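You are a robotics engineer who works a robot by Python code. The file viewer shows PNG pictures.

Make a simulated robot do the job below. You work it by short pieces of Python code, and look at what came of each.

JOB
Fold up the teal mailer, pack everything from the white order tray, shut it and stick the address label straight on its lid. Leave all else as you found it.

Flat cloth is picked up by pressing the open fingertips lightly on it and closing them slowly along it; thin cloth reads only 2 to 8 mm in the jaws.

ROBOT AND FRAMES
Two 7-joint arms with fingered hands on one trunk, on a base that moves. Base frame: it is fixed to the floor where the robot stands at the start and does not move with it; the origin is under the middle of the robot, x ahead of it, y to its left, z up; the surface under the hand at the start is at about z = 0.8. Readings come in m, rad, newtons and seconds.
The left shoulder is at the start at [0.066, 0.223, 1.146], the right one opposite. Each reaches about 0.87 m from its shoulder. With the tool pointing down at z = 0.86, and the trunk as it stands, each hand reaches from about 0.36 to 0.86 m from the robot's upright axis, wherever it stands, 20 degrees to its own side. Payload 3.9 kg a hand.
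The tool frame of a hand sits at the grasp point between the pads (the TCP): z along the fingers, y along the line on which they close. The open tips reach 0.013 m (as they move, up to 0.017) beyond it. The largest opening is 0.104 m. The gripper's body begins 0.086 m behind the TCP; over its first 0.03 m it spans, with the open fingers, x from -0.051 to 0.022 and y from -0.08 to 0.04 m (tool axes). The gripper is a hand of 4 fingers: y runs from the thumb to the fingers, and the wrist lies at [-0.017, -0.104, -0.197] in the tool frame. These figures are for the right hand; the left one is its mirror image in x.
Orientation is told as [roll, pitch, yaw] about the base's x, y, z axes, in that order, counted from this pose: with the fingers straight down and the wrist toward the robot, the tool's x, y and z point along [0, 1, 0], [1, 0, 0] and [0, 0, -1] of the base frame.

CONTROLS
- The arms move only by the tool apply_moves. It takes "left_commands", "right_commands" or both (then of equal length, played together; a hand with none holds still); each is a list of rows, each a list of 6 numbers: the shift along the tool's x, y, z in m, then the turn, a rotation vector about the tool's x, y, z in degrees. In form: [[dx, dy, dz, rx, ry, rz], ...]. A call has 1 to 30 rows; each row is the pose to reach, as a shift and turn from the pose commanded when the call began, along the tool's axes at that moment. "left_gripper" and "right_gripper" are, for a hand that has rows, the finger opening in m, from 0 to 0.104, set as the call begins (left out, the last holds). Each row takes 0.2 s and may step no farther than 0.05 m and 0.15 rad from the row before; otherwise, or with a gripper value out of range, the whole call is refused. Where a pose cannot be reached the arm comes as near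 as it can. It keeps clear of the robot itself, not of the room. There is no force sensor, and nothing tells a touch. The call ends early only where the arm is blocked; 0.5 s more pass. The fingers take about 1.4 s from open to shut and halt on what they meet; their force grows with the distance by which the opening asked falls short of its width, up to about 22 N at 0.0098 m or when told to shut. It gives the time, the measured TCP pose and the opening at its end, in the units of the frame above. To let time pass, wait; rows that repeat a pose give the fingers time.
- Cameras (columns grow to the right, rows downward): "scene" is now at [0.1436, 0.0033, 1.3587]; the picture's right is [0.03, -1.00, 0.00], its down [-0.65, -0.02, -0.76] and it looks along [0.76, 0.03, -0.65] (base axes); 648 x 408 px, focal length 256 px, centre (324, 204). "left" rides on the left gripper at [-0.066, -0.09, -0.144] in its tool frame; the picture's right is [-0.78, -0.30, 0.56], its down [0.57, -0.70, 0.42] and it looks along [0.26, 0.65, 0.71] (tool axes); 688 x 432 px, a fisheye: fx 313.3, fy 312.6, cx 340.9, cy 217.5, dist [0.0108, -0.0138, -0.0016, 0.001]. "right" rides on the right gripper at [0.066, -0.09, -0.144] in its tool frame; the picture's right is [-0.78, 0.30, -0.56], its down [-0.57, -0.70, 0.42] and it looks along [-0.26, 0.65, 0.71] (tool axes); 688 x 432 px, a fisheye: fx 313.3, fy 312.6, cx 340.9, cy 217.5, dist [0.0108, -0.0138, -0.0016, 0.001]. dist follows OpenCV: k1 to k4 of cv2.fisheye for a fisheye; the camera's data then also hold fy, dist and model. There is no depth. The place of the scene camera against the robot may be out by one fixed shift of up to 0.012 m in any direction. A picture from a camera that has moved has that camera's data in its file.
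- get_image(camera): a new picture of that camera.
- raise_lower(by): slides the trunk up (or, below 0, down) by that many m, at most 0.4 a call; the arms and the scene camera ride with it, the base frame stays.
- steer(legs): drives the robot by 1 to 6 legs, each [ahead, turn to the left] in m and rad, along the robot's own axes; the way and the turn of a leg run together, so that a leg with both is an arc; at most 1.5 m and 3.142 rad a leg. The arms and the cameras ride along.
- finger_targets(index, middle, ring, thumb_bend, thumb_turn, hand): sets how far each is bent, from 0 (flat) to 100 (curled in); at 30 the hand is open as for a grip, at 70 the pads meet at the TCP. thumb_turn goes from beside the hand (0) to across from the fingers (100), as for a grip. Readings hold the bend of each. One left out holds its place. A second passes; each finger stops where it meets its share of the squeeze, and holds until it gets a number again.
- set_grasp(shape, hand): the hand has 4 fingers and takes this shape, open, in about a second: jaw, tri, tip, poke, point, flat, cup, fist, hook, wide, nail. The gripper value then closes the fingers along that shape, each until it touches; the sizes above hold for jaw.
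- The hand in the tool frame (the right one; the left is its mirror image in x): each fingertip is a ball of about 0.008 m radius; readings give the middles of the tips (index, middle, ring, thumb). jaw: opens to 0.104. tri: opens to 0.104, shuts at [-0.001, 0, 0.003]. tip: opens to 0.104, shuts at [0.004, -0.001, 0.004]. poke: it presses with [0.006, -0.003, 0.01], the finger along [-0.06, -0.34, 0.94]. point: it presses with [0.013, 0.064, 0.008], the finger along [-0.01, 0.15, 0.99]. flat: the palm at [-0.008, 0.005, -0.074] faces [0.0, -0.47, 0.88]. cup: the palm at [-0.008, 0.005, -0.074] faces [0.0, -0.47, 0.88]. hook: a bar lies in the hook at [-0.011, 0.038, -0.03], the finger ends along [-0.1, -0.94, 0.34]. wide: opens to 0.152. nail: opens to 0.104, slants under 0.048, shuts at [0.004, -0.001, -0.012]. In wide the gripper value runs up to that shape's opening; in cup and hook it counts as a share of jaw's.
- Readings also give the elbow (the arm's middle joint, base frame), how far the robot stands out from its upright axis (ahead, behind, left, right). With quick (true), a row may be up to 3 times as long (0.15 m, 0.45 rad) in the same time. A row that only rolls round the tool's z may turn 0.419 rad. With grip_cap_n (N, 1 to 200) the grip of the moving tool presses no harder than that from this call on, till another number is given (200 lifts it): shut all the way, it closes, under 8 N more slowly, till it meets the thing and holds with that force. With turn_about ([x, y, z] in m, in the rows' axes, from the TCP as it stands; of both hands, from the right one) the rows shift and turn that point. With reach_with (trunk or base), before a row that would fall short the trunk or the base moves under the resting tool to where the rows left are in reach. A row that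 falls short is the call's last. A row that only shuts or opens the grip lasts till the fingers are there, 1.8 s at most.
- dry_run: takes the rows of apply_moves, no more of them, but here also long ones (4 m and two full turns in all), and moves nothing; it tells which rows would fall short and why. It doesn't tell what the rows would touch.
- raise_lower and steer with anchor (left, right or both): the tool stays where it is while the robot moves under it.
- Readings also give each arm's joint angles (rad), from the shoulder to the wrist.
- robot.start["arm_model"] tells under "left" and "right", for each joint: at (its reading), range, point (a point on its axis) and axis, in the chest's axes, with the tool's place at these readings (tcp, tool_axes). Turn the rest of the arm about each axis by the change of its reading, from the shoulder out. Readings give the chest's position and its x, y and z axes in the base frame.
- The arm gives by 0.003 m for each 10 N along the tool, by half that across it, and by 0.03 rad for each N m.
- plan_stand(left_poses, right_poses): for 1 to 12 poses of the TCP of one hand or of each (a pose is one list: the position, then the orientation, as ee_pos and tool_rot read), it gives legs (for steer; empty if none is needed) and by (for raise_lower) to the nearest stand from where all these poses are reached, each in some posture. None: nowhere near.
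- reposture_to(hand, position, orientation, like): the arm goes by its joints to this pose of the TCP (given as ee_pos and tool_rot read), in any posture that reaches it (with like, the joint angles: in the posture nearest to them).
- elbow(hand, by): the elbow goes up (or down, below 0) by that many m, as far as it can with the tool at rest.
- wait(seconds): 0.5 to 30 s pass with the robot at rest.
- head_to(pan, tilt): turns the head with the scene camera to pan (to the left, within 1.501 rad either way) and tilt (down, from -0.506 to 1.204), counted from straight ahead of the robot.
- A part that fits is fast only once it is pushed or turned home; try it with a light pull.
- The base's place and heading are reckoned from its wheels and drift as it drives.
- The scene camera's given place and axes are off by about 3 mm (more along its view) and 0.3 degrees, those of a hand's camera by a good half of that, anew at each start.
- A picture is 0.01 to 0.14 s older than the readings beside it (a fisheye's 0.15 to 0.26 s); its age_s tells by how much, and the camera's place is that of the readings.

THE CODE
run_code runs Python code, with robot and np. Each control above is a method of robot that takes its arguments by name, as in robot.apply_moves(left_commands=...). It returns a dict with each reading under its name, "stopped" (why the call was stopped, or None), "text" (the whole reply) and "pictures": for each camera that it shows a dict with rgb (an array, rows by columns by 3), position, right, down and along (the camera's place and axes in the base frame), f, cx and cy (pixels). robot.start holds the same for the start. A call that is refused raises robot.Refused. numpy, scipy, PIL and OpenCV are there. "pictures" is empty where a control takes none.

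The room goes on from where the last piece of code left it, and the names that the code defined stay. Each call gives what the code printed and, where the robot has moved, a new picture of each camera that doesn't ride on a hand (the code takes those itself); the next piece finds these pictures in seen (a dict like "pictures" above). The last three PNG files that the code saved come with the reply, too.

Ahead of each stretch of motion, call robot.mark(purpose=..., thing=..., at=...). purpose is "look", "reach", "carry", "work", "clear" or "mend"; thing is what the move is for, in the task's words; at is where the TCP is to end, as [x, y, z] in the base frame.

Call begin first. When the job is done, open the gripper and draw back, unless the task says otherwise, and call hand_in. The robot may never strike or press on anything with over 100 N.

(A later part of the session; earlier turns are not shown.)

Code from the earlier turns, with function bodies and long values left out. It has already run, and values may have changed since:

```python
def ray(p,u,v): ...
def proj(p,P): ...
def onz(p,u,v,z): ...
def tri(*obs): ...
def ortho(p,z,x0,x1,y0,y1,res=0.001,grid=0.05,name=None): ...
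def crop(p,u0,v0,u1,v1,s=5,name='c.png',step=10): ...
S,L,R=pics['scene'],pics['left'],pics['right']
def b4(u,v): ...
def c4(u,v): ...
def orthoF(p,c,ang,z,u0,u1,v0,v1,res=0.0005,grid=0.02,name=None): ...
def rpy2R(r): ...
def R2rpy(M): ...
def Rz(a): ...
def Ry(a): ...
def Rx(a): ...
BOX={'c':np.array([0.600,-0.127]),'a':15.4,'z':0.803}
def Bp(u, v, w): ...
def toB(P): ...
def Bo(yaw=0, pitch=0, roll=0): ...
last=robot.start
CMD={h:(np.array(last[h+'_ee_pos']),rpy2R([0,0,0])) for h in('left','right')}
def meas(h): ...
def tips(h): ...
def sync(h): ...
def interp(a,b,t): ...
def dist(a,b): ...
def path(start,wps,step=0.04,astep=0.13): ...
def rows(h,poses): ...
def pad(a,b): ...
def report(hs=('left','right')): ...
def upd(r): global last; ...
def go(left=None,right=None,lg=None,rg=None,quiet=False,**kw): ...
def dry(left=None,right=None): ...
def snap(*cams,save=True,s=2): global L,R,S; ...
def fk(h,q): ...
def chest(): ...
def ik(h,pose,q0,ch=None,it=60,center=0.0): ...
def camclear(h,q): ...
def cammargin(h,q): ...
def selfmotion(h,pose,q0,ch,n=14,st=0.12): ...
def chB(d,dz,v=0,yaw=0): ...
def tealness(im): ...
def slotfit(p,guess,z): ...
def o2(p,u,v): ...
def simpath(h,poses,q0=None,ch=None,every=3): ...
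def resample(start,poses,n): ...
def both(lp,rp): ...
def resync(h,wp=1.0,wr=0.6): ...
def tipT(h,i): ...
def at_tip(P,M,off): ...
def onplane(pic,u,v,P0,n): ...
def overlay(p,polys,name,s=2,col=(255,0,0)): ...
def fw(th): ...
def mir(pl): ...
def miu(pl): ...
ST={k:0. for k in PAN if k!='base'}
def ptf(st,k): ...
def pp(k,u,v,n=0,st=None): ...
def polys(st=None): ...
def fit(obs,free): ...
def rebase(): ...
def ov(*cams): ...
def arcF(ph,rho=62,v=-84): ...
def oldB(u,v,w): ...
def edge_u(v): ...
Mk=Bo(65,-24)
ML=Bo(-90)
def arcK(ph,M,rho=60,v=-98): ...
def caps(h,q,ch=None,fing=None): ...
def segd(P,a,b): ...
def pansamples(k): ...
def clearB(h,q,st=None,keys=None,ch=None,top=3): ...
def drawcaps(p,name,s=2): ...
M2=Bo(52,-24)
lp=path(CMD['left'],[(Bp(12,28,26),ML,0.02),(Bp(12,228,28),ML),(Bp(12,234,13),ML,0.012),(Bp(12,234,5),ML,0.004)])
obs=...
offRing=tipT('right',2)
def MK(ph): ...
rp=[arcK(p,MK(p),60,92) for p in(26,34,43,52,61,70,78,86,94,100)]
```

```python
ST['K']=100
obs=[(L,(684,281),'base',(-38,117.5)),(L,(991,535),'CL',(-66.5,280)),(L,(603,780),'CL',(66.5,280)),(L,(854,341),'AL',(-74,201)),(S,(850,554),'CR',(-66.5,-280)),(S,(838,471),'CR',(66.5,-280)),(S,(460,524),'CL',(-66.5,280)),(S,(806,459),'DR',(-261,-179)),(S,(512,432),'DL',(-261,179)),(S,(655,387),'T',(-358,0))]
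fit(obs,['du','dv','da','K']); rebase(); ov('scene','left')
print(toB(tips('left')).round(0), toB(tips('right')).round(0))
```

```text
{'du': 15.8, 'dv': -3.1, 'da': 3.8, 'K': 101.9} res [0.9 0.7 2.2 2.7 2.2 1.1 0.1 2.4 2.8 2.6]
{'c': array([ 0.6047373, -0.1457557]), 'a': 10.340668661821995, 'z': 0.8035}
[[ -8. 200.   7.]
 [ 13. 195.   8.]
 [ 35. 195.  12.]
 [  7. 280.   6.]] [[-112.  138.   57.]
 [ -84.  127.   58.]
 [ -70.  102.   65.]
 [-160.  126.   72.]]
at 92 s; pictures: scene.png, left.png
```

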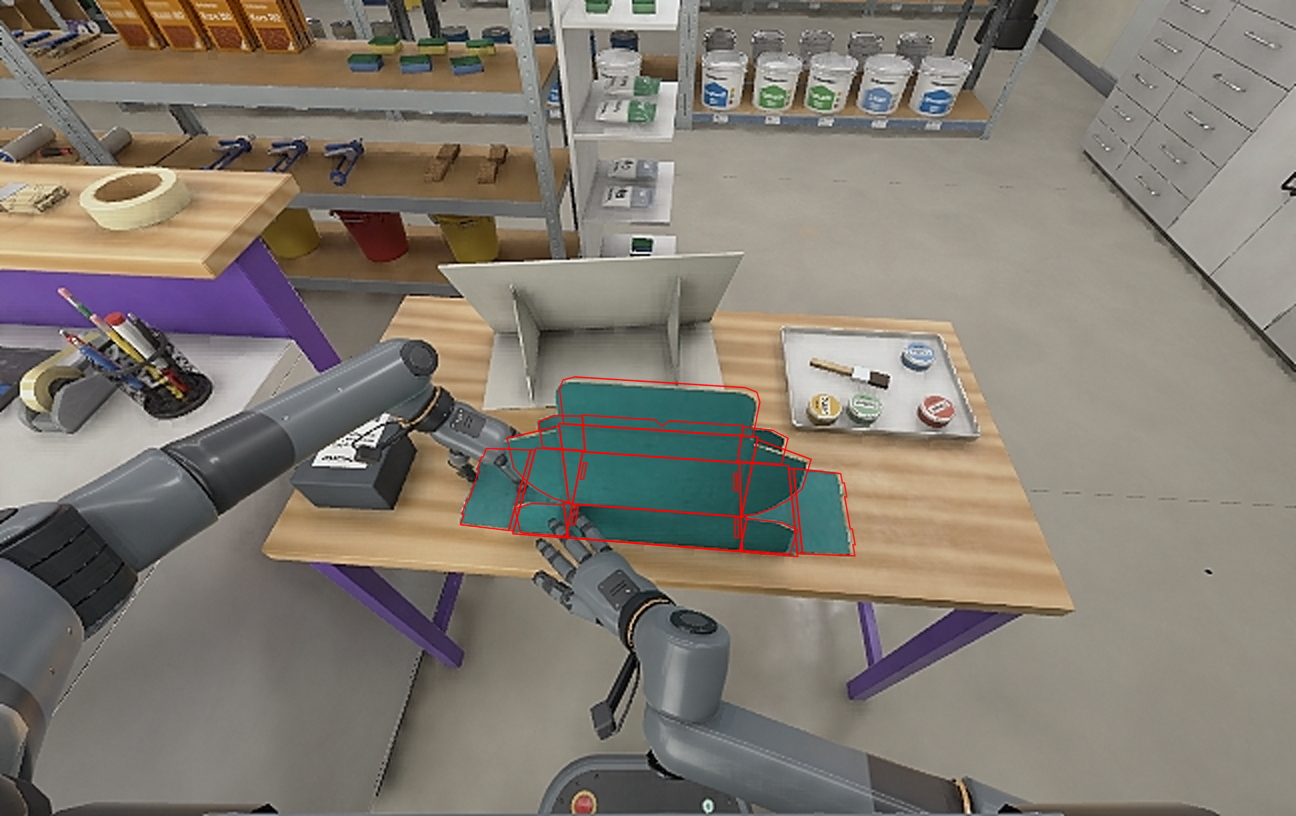

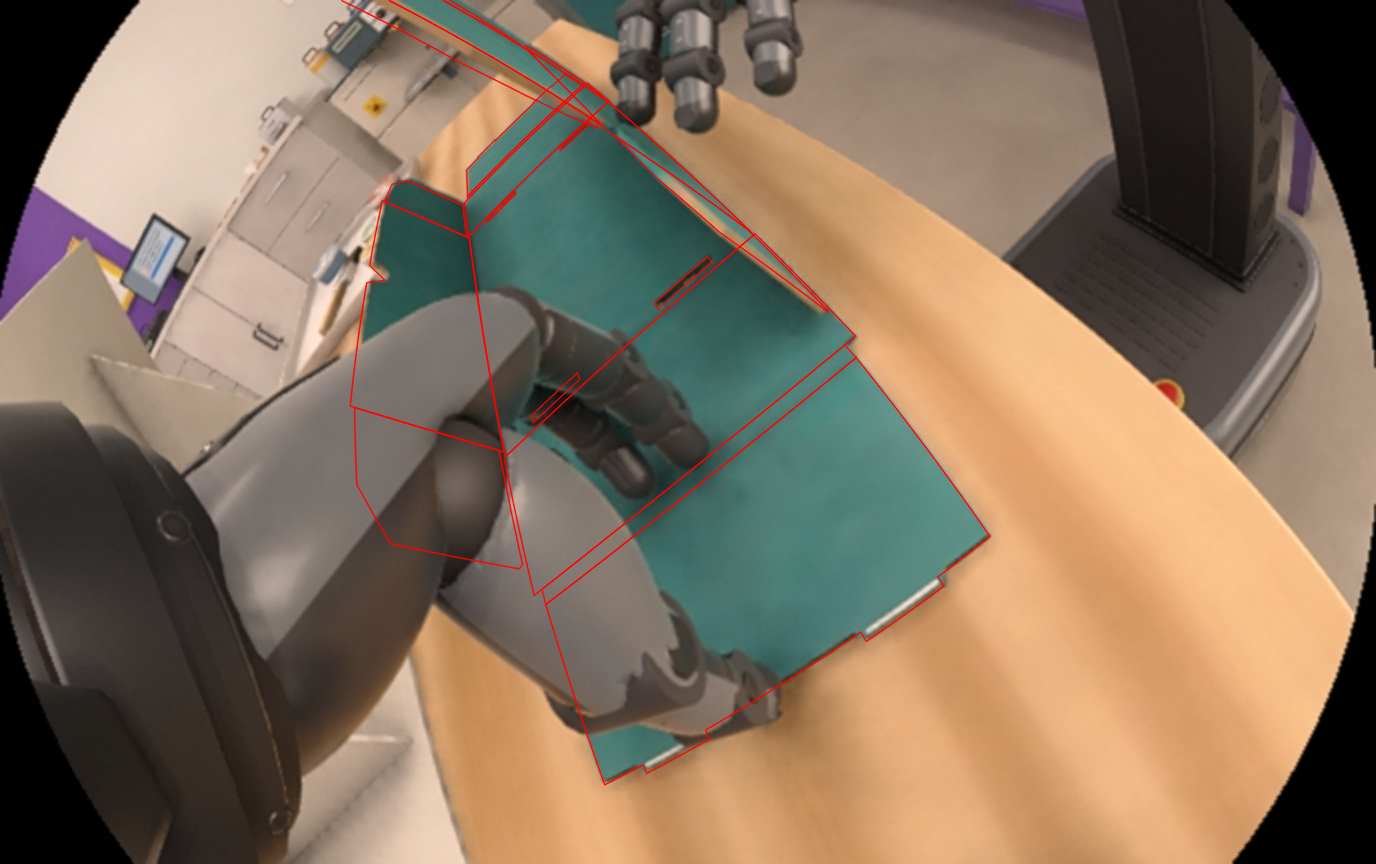

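```python
offRing=tipT('right',2); Mc=CMD['right'][1]; print(toB(CMD['right'][0]+Mc@offRing))
robot.mark(purpose='work',thing='back wall of the teal mailer',at=arcK(132,Mc,57,100)[0].tolist())
rp=[arcK(p,Mc,r,100) for p,r in((98,63),(104,61),(110,60),(116,59),(122,58),(127,57),(131,57),(133,57))]
go(right=rp); report(['left'])
snap('scene','left',save=False)
ST['K']=138; ov('scene','left')
```

```text
[-69.47271736 101.74208406  66.93286451]
right tcpB [-126.8   65.2   -9.5] errB [-0.5 -0.7  1.3] aerr [ 0.4 -1.2  0.4] gap 0.0 flat bend [3.0, 0.0, 0.0, 70.0, 1.0]
   tipsB [[-79.1, 134.0, 33.3], [-50.3, 124.5, 38.4], [-38.1, 98.4, 40.5], [-126.5, 123.6, 50.6]] q [0.054, 0.485, -1.18, 1.763, -0.496, -0.613, 0.942]
left tcpB [  4.7 236.8  11.8] errB [ 1.5 -3.6  7.8] aerr [-0.8 -1.   0.1] gap 0.0636 jaw bend [44.0, 44.0, 45.0, 47.0, 99.0]
   tipsB [[-8.9, 195.4, 8.7], [13.2, 195.8, 8.0], [35.4, 193.9, 13.5], [7.4, 278.6, 9.1]] q [0.634, 0.88, -0.894, 1.349, 1.792, -1.134, -1.475]
at 94 s; pictures: scene, scene.png, left.png
```

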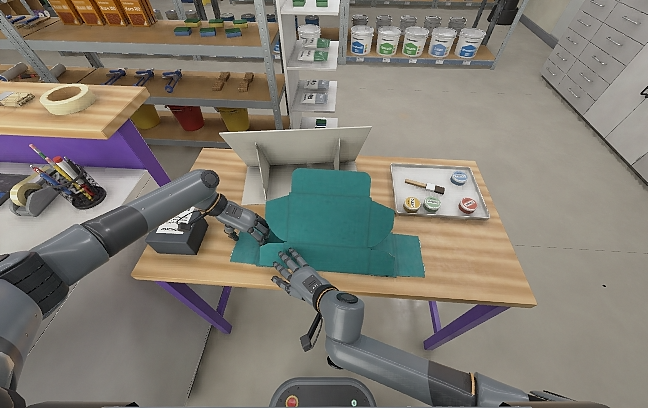

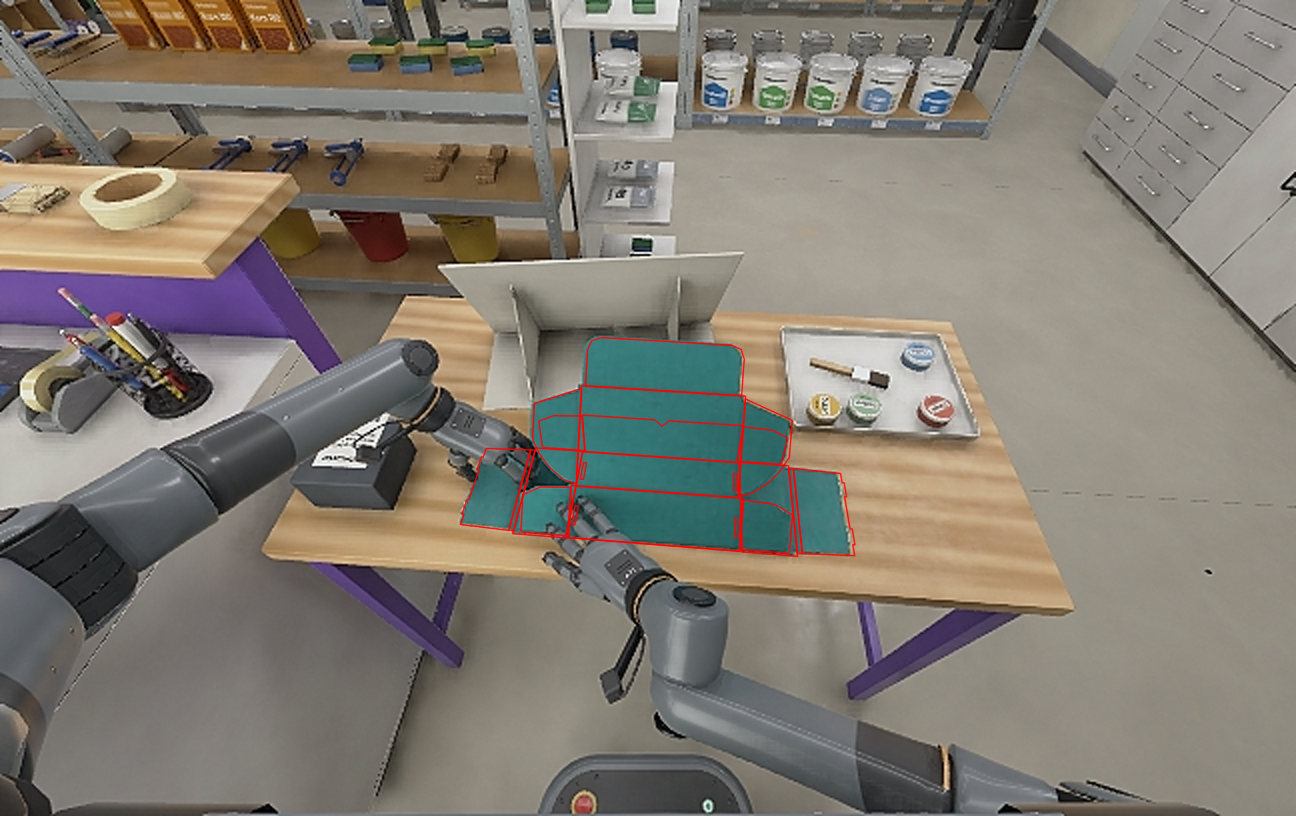

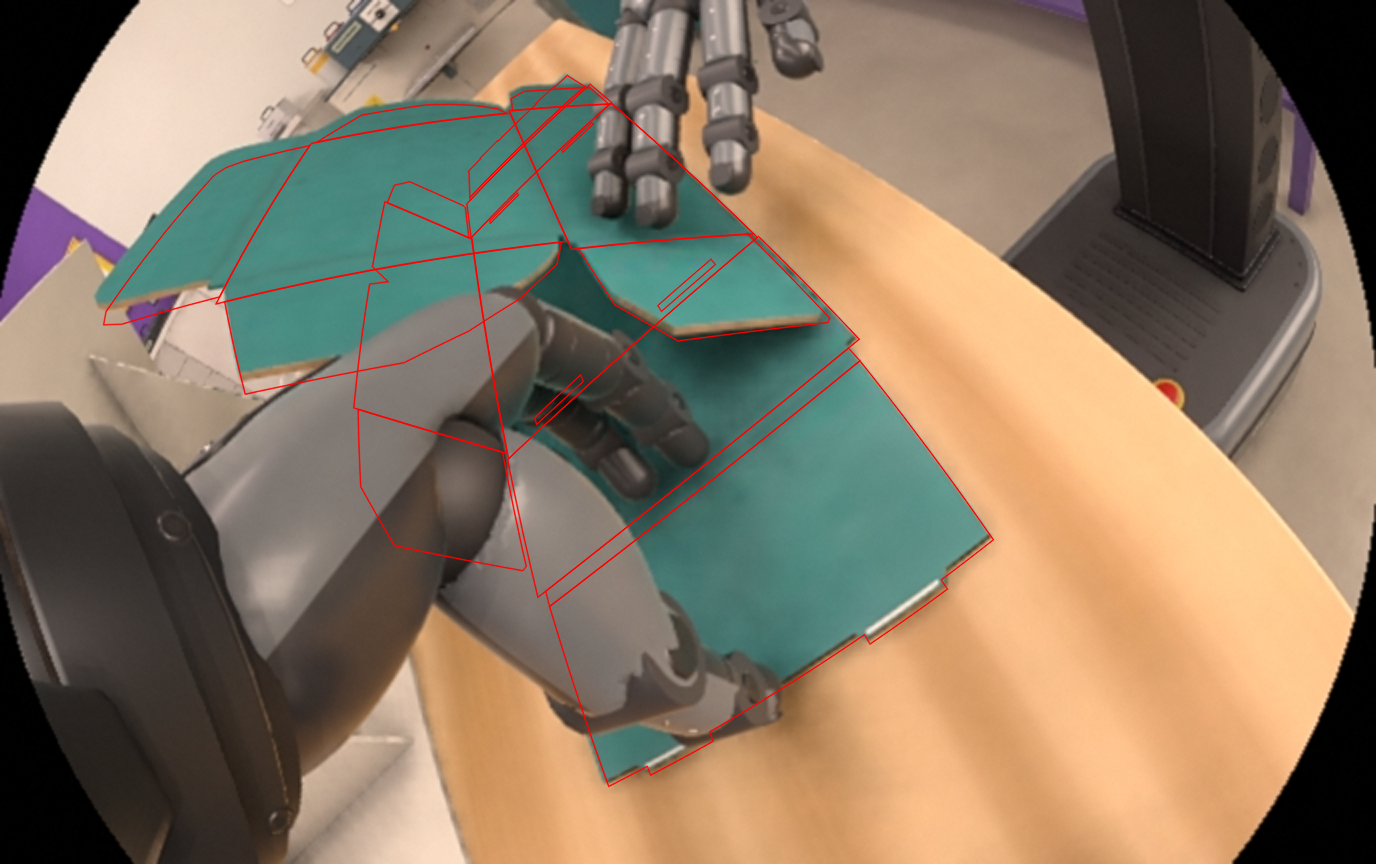

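```python
upd(robot.wait(seconds=5))
robot.mark(purpose='clear',thing='back wall of the teal mailer',at=arcK(55,Mc,62,100)[0].tolist())
go(right=[arcK(p,Mc,r,100) for p,r in((124,58),(112,60),(98,62),(84,62),(70,62),(55,62))],quiet=True)
snap('scene','left',save=False)
ST['K']=74; ov('scene','left')
```

```text
at 101 s; pictures: scene, scene.png, left.png
```

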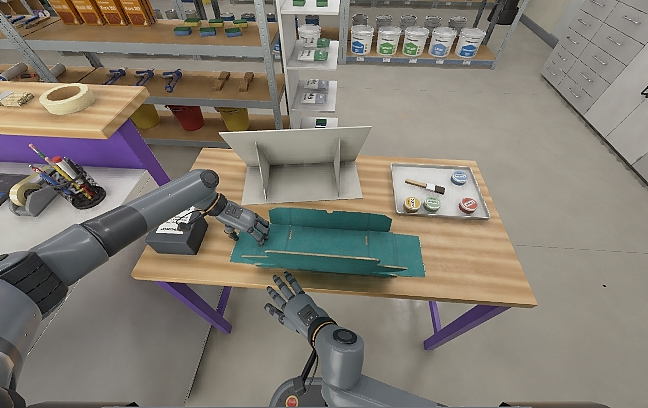

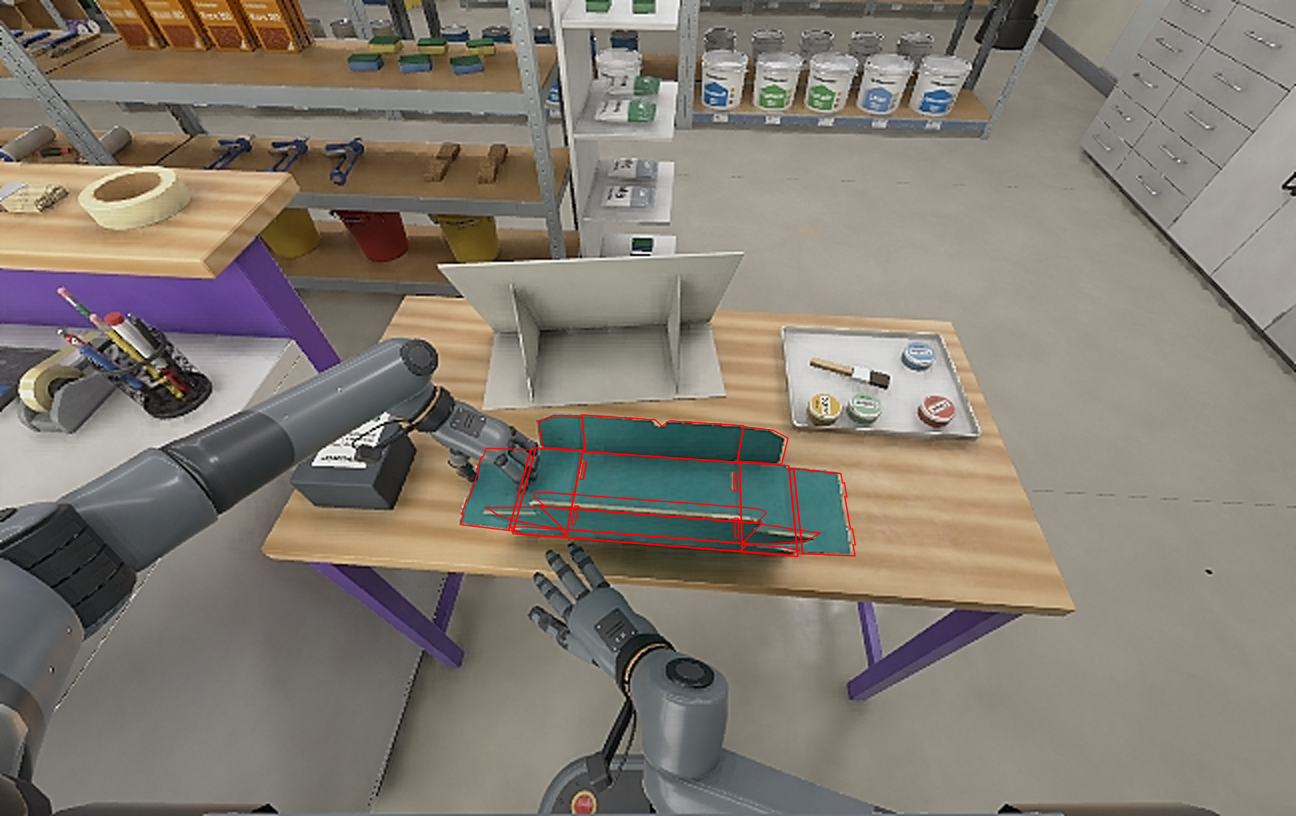

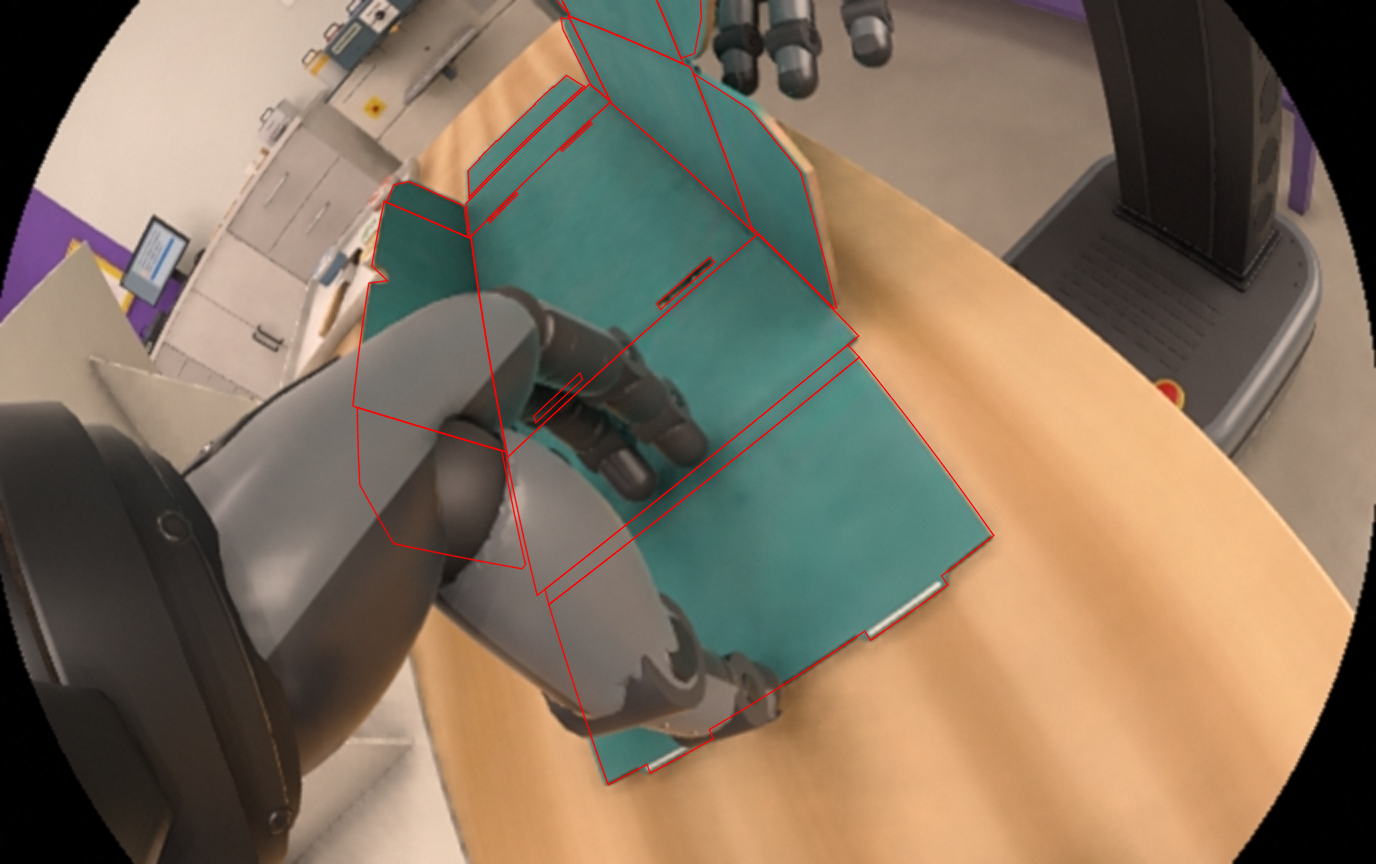

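```python
ST['K']=73
print([round(edge_u(v)) for v in(280,120,0,-120,-280,-400)],'robot',toB(last['chest position']).round(0))
offP=np.array([0.013,0.064,0.0])
def earpt(k,e,h=42,s=54,dwall=0,n=-10):
    wall=k[0]; st=dict(ST); st[k]=e; st[wall]=ST[wall]+dwall
    su=1 if wall=='F' else -1; sv=1 if k[1]=='L' else -1
    return pp(k,su*(73.4+h),sv*(121+s),n,st)
def earpath(k,M,off,emax=137):
    es=[-8,10,30,50,70,90,105,118,128,emax]; dw=[0,4,6,5,2,-1,-4,-7,-9,-11]
    return [at_tip(Bp(*earpt(k,e,dwall=d)),M,off) for e,d in zip(es,dw)]
Me=Bo(90,-18)
for k in('KR','FR'): print(k,[toB(p+M@offP).round(0).tolist() for p,M in earpath(k,Me,offP)])
e1=earpath('KR',Me,offP); e2=earpath('FR',Me,offP)
rp=path(CMD['right'],[at_tip(Bp(-160,60,60),Bo(45,-14),offRing),at_tip(Bp(-150,-130,60),Bo(72,-16),offRing),at_tip(Bp(-122,-178,45),Me,offP)])
q=simpath('right',rp,every=2); print('ears'); q=simpath('right',e1+path(e1[-1],[e2[0]])+e2,q0=q,every=4)
lh=(Bp(0,68,10),Bo(-90)); ql,_,_=ik('left',lh,last['left_joint angles']); print(ql.round(2),cammargin('left',ql),clearB('left',ql,ST,['lid','T','DL','KL']),clearB('left',ql,dict(ST,K=88),['lid','T','DL','KL']))
```

```text
[-126, -125, -124, -123, -122, -121] robot [-505.  -31.  486.]
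KR [[-102.0, -173.0, 35.0], [-83.0, -176.0, 41.0], [-63.0, -173.0, 45.0], [-48.0, -163.0, 48.0], [-39.0, -149.0, 53.0], [-35.0, -131.0, 57.0], [-37.0, -117.0, 59.0], [-43.0, -104.0, 60.0], [-48.0, -96.0, 59.0], [-54.0, -88.0, 58.0]]
FR [[101.0, -173.0, 36.0], [81.0, -176.0, 41.0], [61.0, -173.0, 44.0], [46.0, -163.0, 47.0], [36.0, -149.0, 51.0], [32.0, -131.0, 55.0], [34.0, -117.0, 57.0], [40.0, -104.0, 58.0], [45.0, -96.0, 58.0], [51.0, -88.0, 57.0]]
r 0 [-0.17  0.59 -1.25  1.96 -0.7  -0.67  0.99] err 0.0000 elbowB [-446. -387.  233.] lim 0.56 cam 25
r 2 [-0.22  0.83 -1.21  2.08 -0.72 -0.52  1.01] err 0.0001 elbowB [-452. -444.  275.] lim 0.43 cam 26
r 4 [-0.26  1.09 -1.06  2.1  -0.69 -0.19  1.06] err 0.0002 elbowB [-442. -494.  334.] lim 0.42 cam 29
r 6 [-0.37  1.22 -0.82  2.01 -0.67  0.19  1.03] err 0.0000 elbowB [-452. -514.  374.] lim 0.50 cam 27
r 8 [-0.22  1.3  -0.79  1.84 -0.63  0.52  1.02] err 0.0001 elbowB [-416. -521.  388.] lim 0.67 cam 27
r 10 [ 0.11  1.25 -0.9   1.56 -0.67  0.87  1.06] err 0.0000 elbowB [-353. -509.  376.] lim 0.95 cam 11
ears
r 0 [ 0.17  1.19 -0.92  1.47 -0.69  0.89  1.07] err 0.0000 elbowB [-339. -499.  362.] lim 1.04 cam 10
r 4 [ 0.37  1.08 -0.98  1.32 -0.72  0.95  1.18] err 0.0000 elbowB [-293. -475.  351.] lim 1.05 cam 10
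r 8 [ 0.4   1.06 -1.01  1.43 -0.78  0.84  1.28] err 0.0002 elbowB [-287. -469.  346.] lim 1.09 cam 18
r 12 [ 0.59  0.87 -1.04  0.93 -0.71  1.09  1.15] err 0.0001 elbowB [-235. -420.  332.] lim 0.89 cam 3
r 13 [ 0.68  0.76 -1.07  0.65 -0.68  1.22  1.07] err 0.0000 elbowB [-209. -387.  329.] lim 0.61 cam -5
r 14 [ 0.95  0.57 -2.24  0.26  0.47  1.36  0.83] err 0.0002 elbowB [-171. -331.  338.] lim 0.23 cam -14
r 15 [ 0.95  0.57 -2.24  0.26  0.47  1.36  0.83] err 0.0002 elbowB [-171. -331.  338.] lim 0.23 cam -14
r 16 [ 0.85  0.78 -1.58  0.58 -0.19  1.22  0.93] err 0.0002 elbowB [-187. -382.  354.] lim 0.54 cam -8
r 17 [ 0.82  0.9  -1.54  0.79 -0.23  1.12  0.94] err 0.0000 elbowB [-200. -411.  367.] lim 0.76 cam -4
r 18 [ 0.8   0.97 -1.52  0.94 -0.25  1.05  0.96] err 0.0000 elbowB [-209. -427.  375.] lim 0.90 cam -1
r 20 [ 0.8   1.01 -1.51  1.1  -0.28  0.93  1.01] err 0.0000 elbowB [-213. -436.  383.] lim 1.05 cam 7
r 24 [ 0.85  0.91 -1.53  1.04 -0.29  0.9   1.06] err 0.0000 elbowB [-194. -411.  376.] lim 1.00 cam 9
[ 0.71  0.69 -1.08  1.52  1.52 -0.93 -0.99] 23.31700582418314 [(32, 'cam', 'DL'), (41, 'mount', 'DL'), (49, 'fore', 'DL')] [(-13, 'cam', 'DL'), (-1, 'mount', 'DL'), (16, 'fore', 'DL')]
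at 101 s; pictures: none, as the robot has not moved
```

```python
B0=dict(BOX)
def newbox(du,dv,da):
    P=Bp(du,dv,0); return dict(c=P[:2],a=BOX['a']+da,z=BOX['z'])
BN=newbox(-45,0,-8)
wA=at_tip(Bp(-175,50,70),Bo(40,-5),offRing)
BOX.update(BN)
print([round(edge_u(v)) for v in(280,120,0,-120,-280,-400)])
for nm,mid,Me in[('A',[(Bp(-215,-130,75),Bo(45,0)),(Bp(-170,-230,70),Bo(80,0))],Bo(90,-15)),('B',[(Bp(-215,-130,90),Bo(50,8)),(Bp(-170,-230,80),Bo(90,5))],Bo(90,-15))]:
    print(nm); e1=earpath('KR',Me,offP); e2=earpath('FR',Bo(85,-12),offP)
    rp=path(CMD['right'],[wA]+mid+[at_tip(Bp(-122,-178,45),Me,offP)])
    q=simpath('right',rp,every=2); print('ears'); q=simpath('right',e1+path(e1[-1],[e2[0]])+e2,q0=q,every=5)
BOX.update(B0)
```

```text
[-121, -97, -80, -62, -38, -21]
A
r 0 [-0.14  0.56 -1.27  1.99 -0.63 -0.79  0.94] err 0.0000 elbowB [-338. -429.  227.] lim 0.53 cam 22
r 2 [-0.24  0.64 -1.32  2.17 -0.62 -0.97  0.89] err 0.0000 elbowB [-362. -455.  243.] lim 0.34 cam 20
r 4 [-0.29  0.84 -1.26  2.35 -0.56 -0.97  0.89] err 0.0000 elbowB [-361. -501.  281.] lim 0.16 cam 20
r 6 [-0.37  1.08 -1.16  2.5  -0.5  -0.93  0.93] err 0.0000 elbowB [-356. -545.  336.] lim 0.01 cam 22
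r 7 [-0.33  1.24 -1.12  2.51 -0.39 -0.78  0.89] err 0.0087 elbowB [-331. -565.  373.] lim 0.00 cam 20
r 8 [-0.28  1.39 -1.1   2.51 -0.31 -0.62  0.86] err 0.0110 elbowB [-306. -576.  411.] lim 0.00 cam 19
r 9 [-0.22  1.53 -1.1   2.51 -0.22 -0.46  0.81] err 0.0030 elbowB [-286. -581.  447.] lim 0.00 cam 16
r 10 [-0.13  1.64 -1.13  2.5  -0.12 -0.3   0.7 ] err 0.0001 elbowB [-271. -580.  478.] lim 0.02 cam 11
r 12 [ 0.23  1.7  -1.43  2.37  0.16 -0.    0.39] err 0.0001 elbowB [-243. -573.  498.] lim 0.14 cam 2
r 14 [ 0.52  1.58 -1.71  2.06  0.16  0.38  0.37] err 0.0001 elbowB [-209. -560.  473.] lim 0.45 cam 2
ears
r 0 [ 0.57  1.52 -1.72  1.99  0.15  0.39  0.41] err 0.0000 elbowB [-197. -553.  461.] lim 0.53 cam 2
r 5 [ 0.8   1.41 -1.79  1.88  0.08  0.4   0.67] err 0.0000 elbowB [-155. -529.  457.] lim 0.64 cam 10
r 10 [ 0.84  1.34 -1.8   1.86  0.09  0.34  0.7 ] err 0.0000 elbowB [-141. -517.  448.] lim 0.65 cam 11
r 15 [ 0.97  1.21 -1.9   1.38  0.13  0.64  0.83] err 0.0000 elbowB [-109. -486.  441.] lim 0.67 cam 17
r 20 [ 0.94  1.34 -1.85  1.74  0.1   0.4   0.8 ] err 0.0000 elbowB [-130. -510.  460.] lim 0.71 cam 15
r 24 [ 1.    1.23 -1.87  1.69  0.11  0.35  0.87] err 0.0002 elbowB [-107. -486.  451.] lim 0.69 cam 19
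B
r 0 [-0.14  0.56 -1.27  1.99 -0.63 -0.79  0.94] err 0.0000 elbowB [-338. -429.  227.] lim 0.53 cam 22
r 2 [-0.24  0.64 -1.32  2.17 -0.62 -0.97  0.89] err 0.0000 elbowB [-362. -455.  243.] lim 0.34 cam 20
r 4 [-0.24  0.83 -1.27  2.4  -0.42 -1.07  0.78] err 0.0000 elbowB [-347. -496.  275.] lim 0.11 cam 15
r 6 [-0.33  1.   -1.11  2.51 -0.21 -1.14  0.65] err 0.0475 elbowB [-352. -532.  316.] lim 0.00 cam 9
r 7 [-0.37  1.1  -1.    2.51 -0.08 -1.02  0.52] err 0.0647 elbowB [-348. -549.  342.] lim 0.00 cam 5
r 8 [-0.36  1.24 -0.94  2.51  0.06 -0.89  0.43] err 0.0761 elbowB [-330. -566.  377.] lim 0.00 cam 3
r 9 [-0.29  1.41 -0.93  2.51  0.18 -0.74  0.38] err 0.0788 elbowB [-302. -577.  418.] lim 0.00 cam 2
r 10 [-0.17  1.56 -0.99  2.51  0.3  -0.59  0.3 ] err 0.0738 elbowB [-276. -580.  456.] lim 0.00 cam 1
r 11 [-0.03  1.67 -1.09  2.51  0.45 -0.47  0.14] err 0.0671 elbowB [-259. -577.  487.] lim 0.00 cam 1
r 12 [ 0.1   1.74 -1.17  2.51  0.71 -0.4  -0.14] err 0.0623 elbowB [-249. -574.  508.] lim 0.00 cam 8
r 14 [ 0.42  1.67 -1.34  2.37  1.91 -0.21 -1.21] err 0.0000 elbowB [-220. -565.  497.] lim 0.14 cam 62
r 15 [ 0.22  1.56 -1.05  2.15  2.46 -0.4  -1.76] err 0.0000 elbowB [-227. -567.  464.] lim 0.37 cam 86
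ears
r 0 [ 0.26  1.5  -1.07  2.08  2.42 -0.42 -1.71] err 0.0000 elbowB [-219. -562.  448.] lim 0.43 cam 84
r 5 [ 0.49  1.4  -1.15  2.    2.27 -0.45 -1.45] err 0.0000 elbowB [-181. -541.  436.] lim 0.51 cam 71
r 10 [ 0.59  1.34 -1.23  2.    2.16 -0.39 -1.3 ] err 0.0001 elbowB [-164. -529.  429.] lim 0.51 cam 66
r 15 [ 0.6   1.19 -1.06  1.51  2.3  -0.71 -1.47] err 0.0000 elbowB [-144. -504.  400.] lim 0.56 cam 56
r 20 [ 0.62  1.33 -1.19  1.88  2.18 -0.46 -1.27] err 0.0000 elbowB [-158. -525.  431.] lim 0.63 cam 62
r 24 [ 0.73  1.24 -1.28  1.84  2.07 -0.42 -1.11] err 0.0001 elbowB [-132. -502.  422.] lim 0.67 cam 57
at 101 s; pictures: none, as the robot has not moved
```

```python
offMid=np.array([-0.011,0.102,-0.019])
rp0=path(CMD['right'],[at_tip(Bp(-140,20,50),Bo(48,-12),offRing),at_tip(Bp(-138,-150,50),Bo(60,-10),offRing),(Bp(-150,-300,70),Bo(80,-5))])
q=simpath('right',rp0,every=2)
print([clearB('right',ik('right',ps,q)[0],ST,['lid','T','DR','KR','K'],top=1) for ps in rp0[2::3]])
BOX.update(BN)
Me=Bo(90,-12)
seq=[at_tip(Bp(-122,-178,45),Me,offP),earpath('KR',Me,offP)[-1],earpath('FR',Me,offP)[0],earpath('FR',Me,offP)[-1],at_tip(Bp(-85,-310,30),Bo(90,-12),offMid),at_tip(Bp(-85,-258,-14),Bo(90,-12),offMid),at_tip(Bp(0,-200,110),Bo(90,-12),offMid),at_tip(Bp(0,-100,125),Bo(90,-5),offMid),(Bp(-8,-120,60),Bo(90,-20)),(Bp(-8,-120,30),Bo(90,0))]
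cur=rp0[-1]
for ps in seq:
    for x in path(cur,[ps]): q,e,el=ik('right',x,q)
    cur=ps; print(toB(ps[0]).round(0),q.round(2),'%.4f'%e,round(cammargin('right',q)),clearB('right',q,ST,['lid','T','DR'],top=1))
BOX.update(B0)
```

```text
r 0 [-0.13  0.62 -1.23  1.96 -0.63 -0.65  0.97] err 0.0000 elbowB [-432. -393.  235.] lim 0.56 cam 24
r 2 [-0.19  0.83 -1.2   2.08 -0.62 -0.56  0.97] err 0.0000 elbowB [-441. -444.  274.] lim 0.43 cam 24
r 4 [-0.24  1.09 -1.09  2.13 -0.59 -0.33  1.02] err 0.0001 elbowB [-439. -493.  332.] lim 0.38 cam 26
r 6 [-0.38  1.26 -0.87  2.1  -0.61 -0.05  1.06] err 0.0001 elbowB [-452. -518.  384.] lim 0.41 cam 29
r 8 [-0.39  1.44 -0.75  2.05 -0.56  0.19  1.08] err 0.0000 elbowB [-433. -532.  431.] lim 0.46 cam 30
r 10 [-0.22  1.61 -0.78  1.98 -0.56  0.43  1.14] err 0.0000 elbowB [-396. -537.  474.] lim 0.54 cam 33
r 11 [-0.13  1.65 -0.79  1.92 -0.58  0.57  1.16] err 0.0000 elbowB [-384. -536.  487.] lim 0.60 cam 31
[[(80, 'palmR', 'lid')], [(70, 'palmR', 'DR')], [(66, 'palmR', 'DR')], [(89, 'palmI', 'DR')]]
[-109. -241.   32.] [-0.14  1.44 -0.87  1.93 -0.67  0.49  1.1 ] 0.0000 31 [(38, 'palmI', 'DR')]
[ -41. -151.   45.] [ 0.33  1.26 -1.12  1.81 -0.9   0.47  1.51] 0.0000 51 [(42, 'palmI', 'DR')]
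[ 114. -236.   23.] [ 0.5   1.05 -1.05  1.13 -0.71  0.92  1.25] 0.0000 14 [(203, 'palmI', 'DR')]
[  64. -151.   43.] [ 0.51  1.09 -1.11  1.44 -0.83  0.69  1.48] 0.0000 35 [(131, 'cam', 'DR')]
[ -96. -406.  -10.] [-0.3   1.44 -0.76  1.52 -0.41  0.87  0.7 ] 0.0000 8 [(209, 'palmI', 'DR')]
[ -96. -354.  -54.] [-0.18  1.28 -0.86  1.47 -0.51  0.78  0.75] 0.0000 12 [(178, 'palmI', 'DR')]
[ -11. -296.   70.] [ 0.05  1.49 -0.84  1.71 -0.57  0.76  1.14] 0.0000 20 [(127, 'palmI', 'DR')]
[ -11. -200.   97.] [ 0.41  1.45 -1.06  1.87 -0.97  0.6   1.7 ] 0.0000 51 [(86, 'palmI', 'DR')]
[  -8. -120.   60.] [ 0.29  1.13 -0.99  1.69 -0.8   0.58  1.4 ] 0.0000 40 [(74, 'cam', 'DR')]
[  -8. -120.   30.] [ 0.73  1.15 -1.41  1.69 -1.25  0.48  2.04] 0.0001 75 [(42, 'cam', 'DR')]
at 101 s; pictures: none, as the robot has not moved
```

```python
robot.mark(purpose='reach',thing='base and right ears of the teal mailer',at=rp0[-1][0].tolist())
ML=Bo(-100); l0=toB(CMD['left'][0])
lp=path(CMD['left'],[(Bp(l0[0],l0[1],26),CMD['left'][1],0.025),(Bp(8,72,28),ML),(Bp(8,62,15),ML,0.015),(Bp(8,62,7.5),ML,0.004)])
go(left=lp,right=rp0,lg=0.07)
upd(robot.set_grasp(shape='point',hand='right')); print(last['right_fingertips'],last['right_bend'])
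def carry_box(h,newB,n):
    # move the hand rigidly with the box frame
    loc=toB(CMD[h][0]); Ml=Rz(-BOX['a'])@CMD[h][1]; b0=dict(BOX); out=[]
    for i in range(1,n+1):
        t=i/n; BOX.update(c=b0['c']+(newB['c']-b0['c'])*t,a=b0['a']+(newB['a']-b0['a'])*t); out.append((Bp(*loc),Rz(BOX['a'])@Ml))
    return out
lp=carry_box('left',BN,6)
robot.mark(purpose='carry',thing='teal mailer',at=lp[-1][0].tolist())
go(left=lp)
snap('scene','left','right',save=False); ov('scene','left','right')
```

```text
left tcpB [ 6.9 58.8 11.3] errB [-1.1 -3.2  3.8] aerr [-0.2 -0.3 -0.1] gap 0.0684 jaw bend [43.0, 44.0, 43.0, 44.0, 99.0]
   tipsB [[-11.1, 18.2, 7.4], [9.9, 15.8, 9.0], [31.1, 10.8, 12.3], [14.6, 102.2, 8.5]] q [0.777, 0.614, -1.075, 1.4, 1.609, -1.042, -1.199]
right tcpB [-147.5 -298.8   69. ] errB [ 2.5  1.2 -1. ] aerr [-0.1 -0.1  0.1] gap 0.0 flat bend [4.0, 0.0, 0.0, 70.0, 1.0]
   tipsB [[-148.2, -208.7, 94.1], [-119.0, -198.7, 97.9], [-93.6, -212.1, 101.5], [-179.2, -241.2, 120.9]] q [-0.094, 1.651, -0.826, 1.909, -0.579, 0.572, 1.157]
[[0.0132, 0.0611, 0.002], [-0.0104, -0.0076, -0.0499], [-0.0303, -0.0108, -0.0551], [0.0211, 0.0331, -0.0263]] [28.0, 96.0, 96.0, 92.0, 83.0]
left tcpB [ 9.9 61.1 12.6] errB [ 1.9 -0.9  5.1] aerr [-0.5 -0.5  0.4] gap 0.0698 jaw bend [43.0, 42.0, 43.0, 43.0, 99.0]
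   tipsB [[-7.7, 20.3, 8.8], [13.4, 16.3, 9.1], [34.5, 13.3, 14.0], [17.2, 104.5, 9.6]] q [0.742, 0.663, -1.087, 1.511, 1.613, -1.084, -1.265]
at 107 s; pictures: scene, scene.png, left.png, right.png
```

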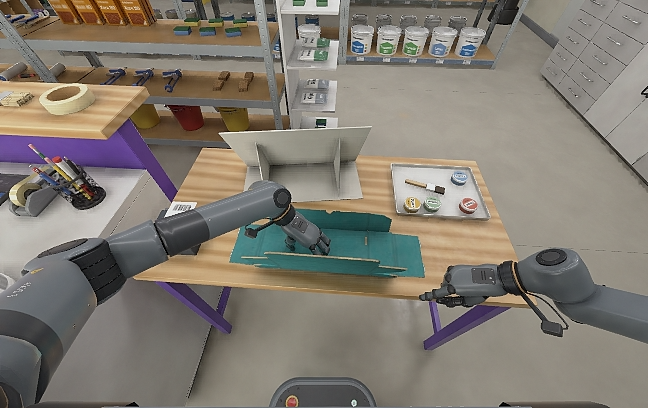

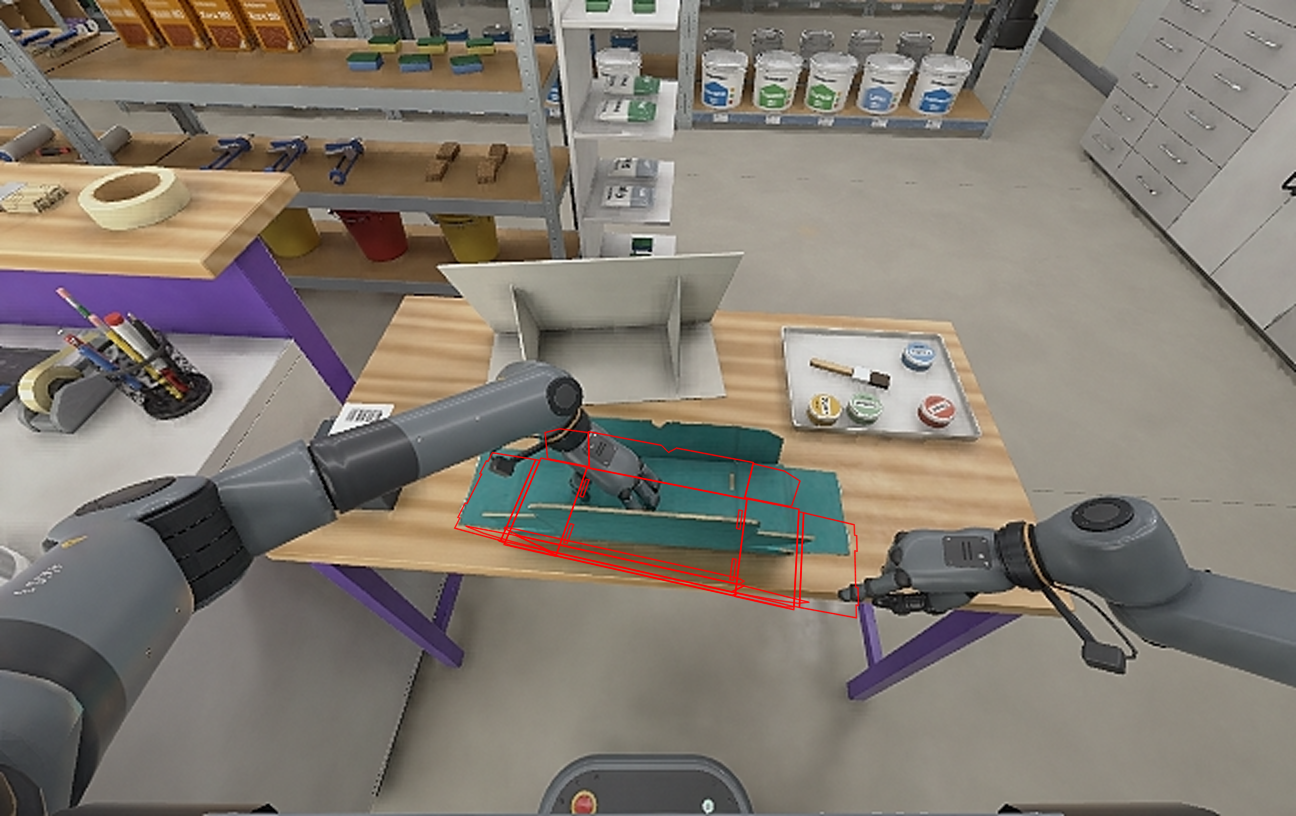

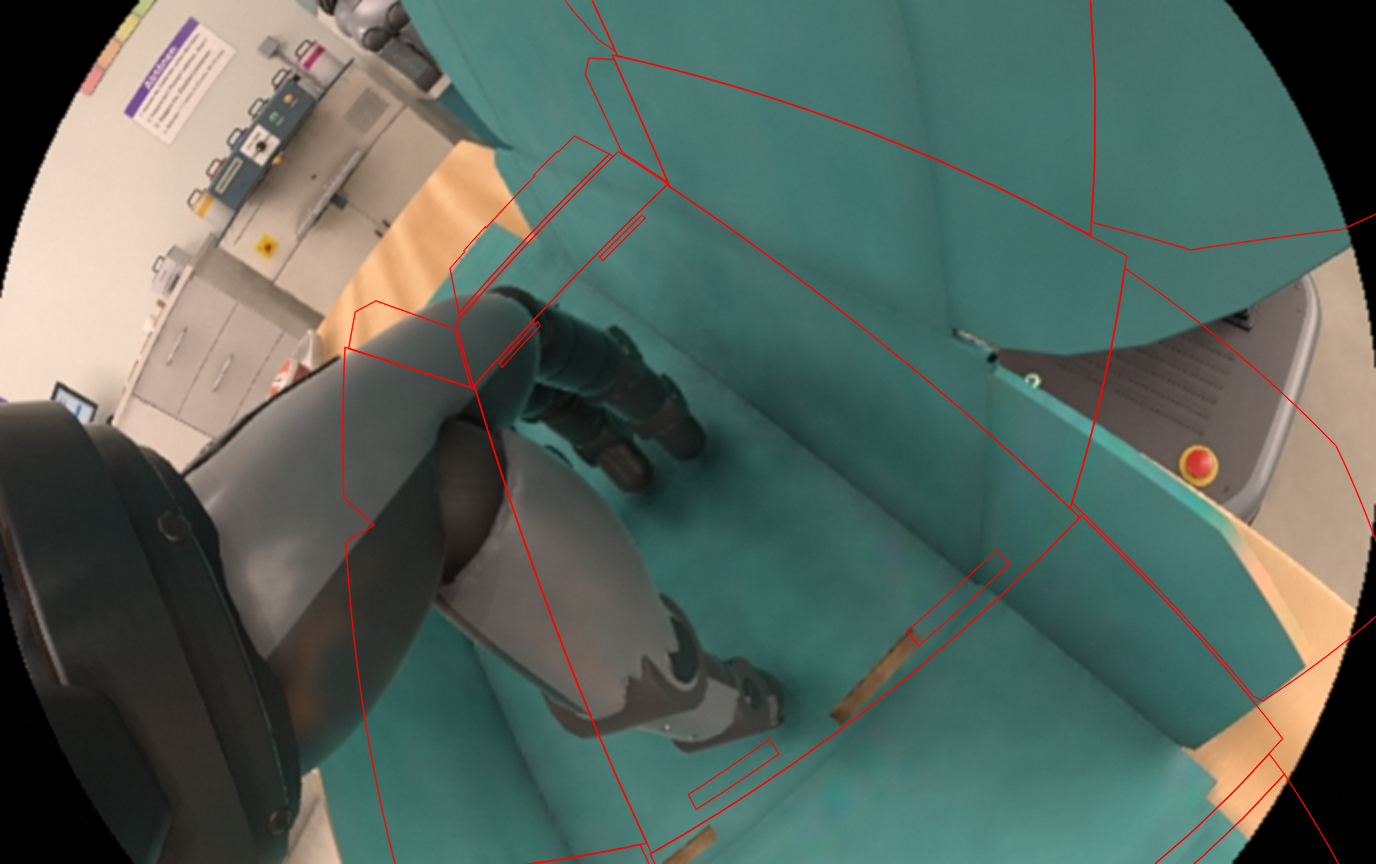

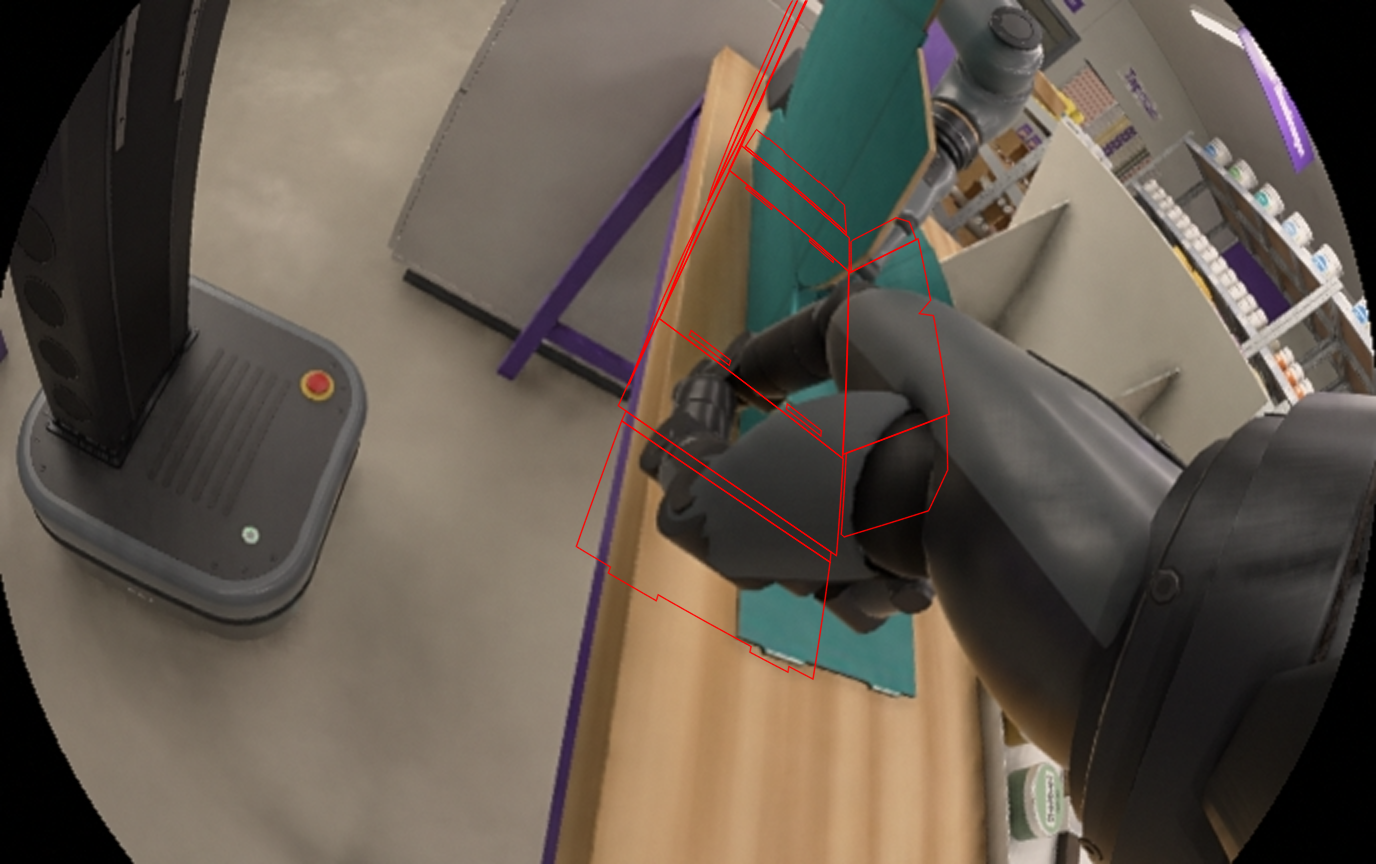

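```python
BOX.update(B0)
obs=[(L,(875,675),'base',(-38,117.5)),(L,(1216,781),'AL',(-74,201)),(L,(497,221),'CR',(-66.5,-280)),(L,(1305,665),'KL',(-130,189.5)),(L,(997,362),'K',(-148.5,121)),(R,(738,634),'CR',(-66.5,-280)),(R,(915,696),'CR',(66.5,-280)),(S,(848,553),'CR',(-66.5,-280)),(S,(459,524),'CL',(-66.5,280))]
fit(obs,['du','dv','da','K']); rebase(); report(['left'])
offLI=np.array([-0.0119,0.0596,0.0031])
Mp=Bo(-122)
pA=at_tip(Bp(-56,-35,12),Mp,offLI); pB=at_tip(Bp(-66-58,-35,12),Mp,offLI)
ql=last['left_joint angles']
for ps,du in((pA,0),(pB,-54)):
    ql,e,_=ik('left',ps,ql); print(toB(ps[0]).round(0),ql.round(2),e,cammargin('left',ql),clearB('left',ql,dict(ST,du=du,da=du/9),['lid','T','DL','KL','F','FL']))
```

```text
{'du': 0.2, 'dv': 1.9, 'da': 0.0, 'K': 72.1} res [1.3 1.7 1.8 1.8 5.5 0.7 0.2 2.6 0.2]
{'c': array([ 0.60463934, -0.14384265]), 'a': 10.363681743070908, 'z': 0.8035}
left tcpB [-26.9  57.2  12.6] errB [ 1.8 -1.2  5.1] aerr [-0.5 -0.5  0.4] gap 0.0698 jaw bend [43.0, 42.0, 43.0, 43.0, 99.0]
   tipsB [[-50.0, 19.3, 8.8], [-29.7, 12.4, 9.1], [-9.2, 6.5, 14.0], [-13.6, 99.2, 9.6]] q [0.742, 0.663, -1.087, 1.511, 1.613, -1.084, -1.265]
[-14.   9.  15.] [ 0.87  0.45 -1.13  1.28  1.66 -1.23 -1.46] 0.00017103553170854538 34.146356325845616 [(48, 'palmI', 'lid'), (56, 'fore', 'T'), (62, 'wrist', 'F')]
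[-82.   9.  15.] [ 0.77  0.61 -1.18  1.62  1.58 -1.15 -1.29] 6.889889340562059e-07 28.52617446791622 [(36, 'palmI', 'lid'), (47, 'fore', 'T'), (52, 'fore', 'DL')]
at 107 s; pictures: none, as the robot has not moved
```

```python
robot.mark(purpose='carry',thing='teal mailer',at=pB[0].tolist())
l0=toB(CMD['left'][0])
lp=path(CMD['left'],[(Bp(l0[0],l0[1],19),CMD['left'][1],0.012),at_tip(Bp(-52,-35,14),Mp,offLI)+(0.02,),pA,pB+(0.012,)])
go(left=lp,lg=0.104)
B0=dict(BOX); ST.update(du=-54,da=-6.4)
snap('scene','left','right',save=False); ov('scene','left','right')
```

```text
left tcpB [-82.5  10.8  14.6] errB [-0.1  1.5 -0.5] aerr [-0.2  0.1  0.1] gap 0.0966 jaw bend [30.0, 30.0, 30.0, 35.0, 98.0]
   tipsB [[-124.4, -34.2, 11.9], [-104.3, -45.6, 11.1], [-85.1, -58.6, 15.3], [-50.9, 62.3, 13.5]] q [0.763, 0.613, -1.176, 1.628, 1.576, -1.152, -1.29]
at 110 s; pictures: scene, scene.png, left.png, right.png
```

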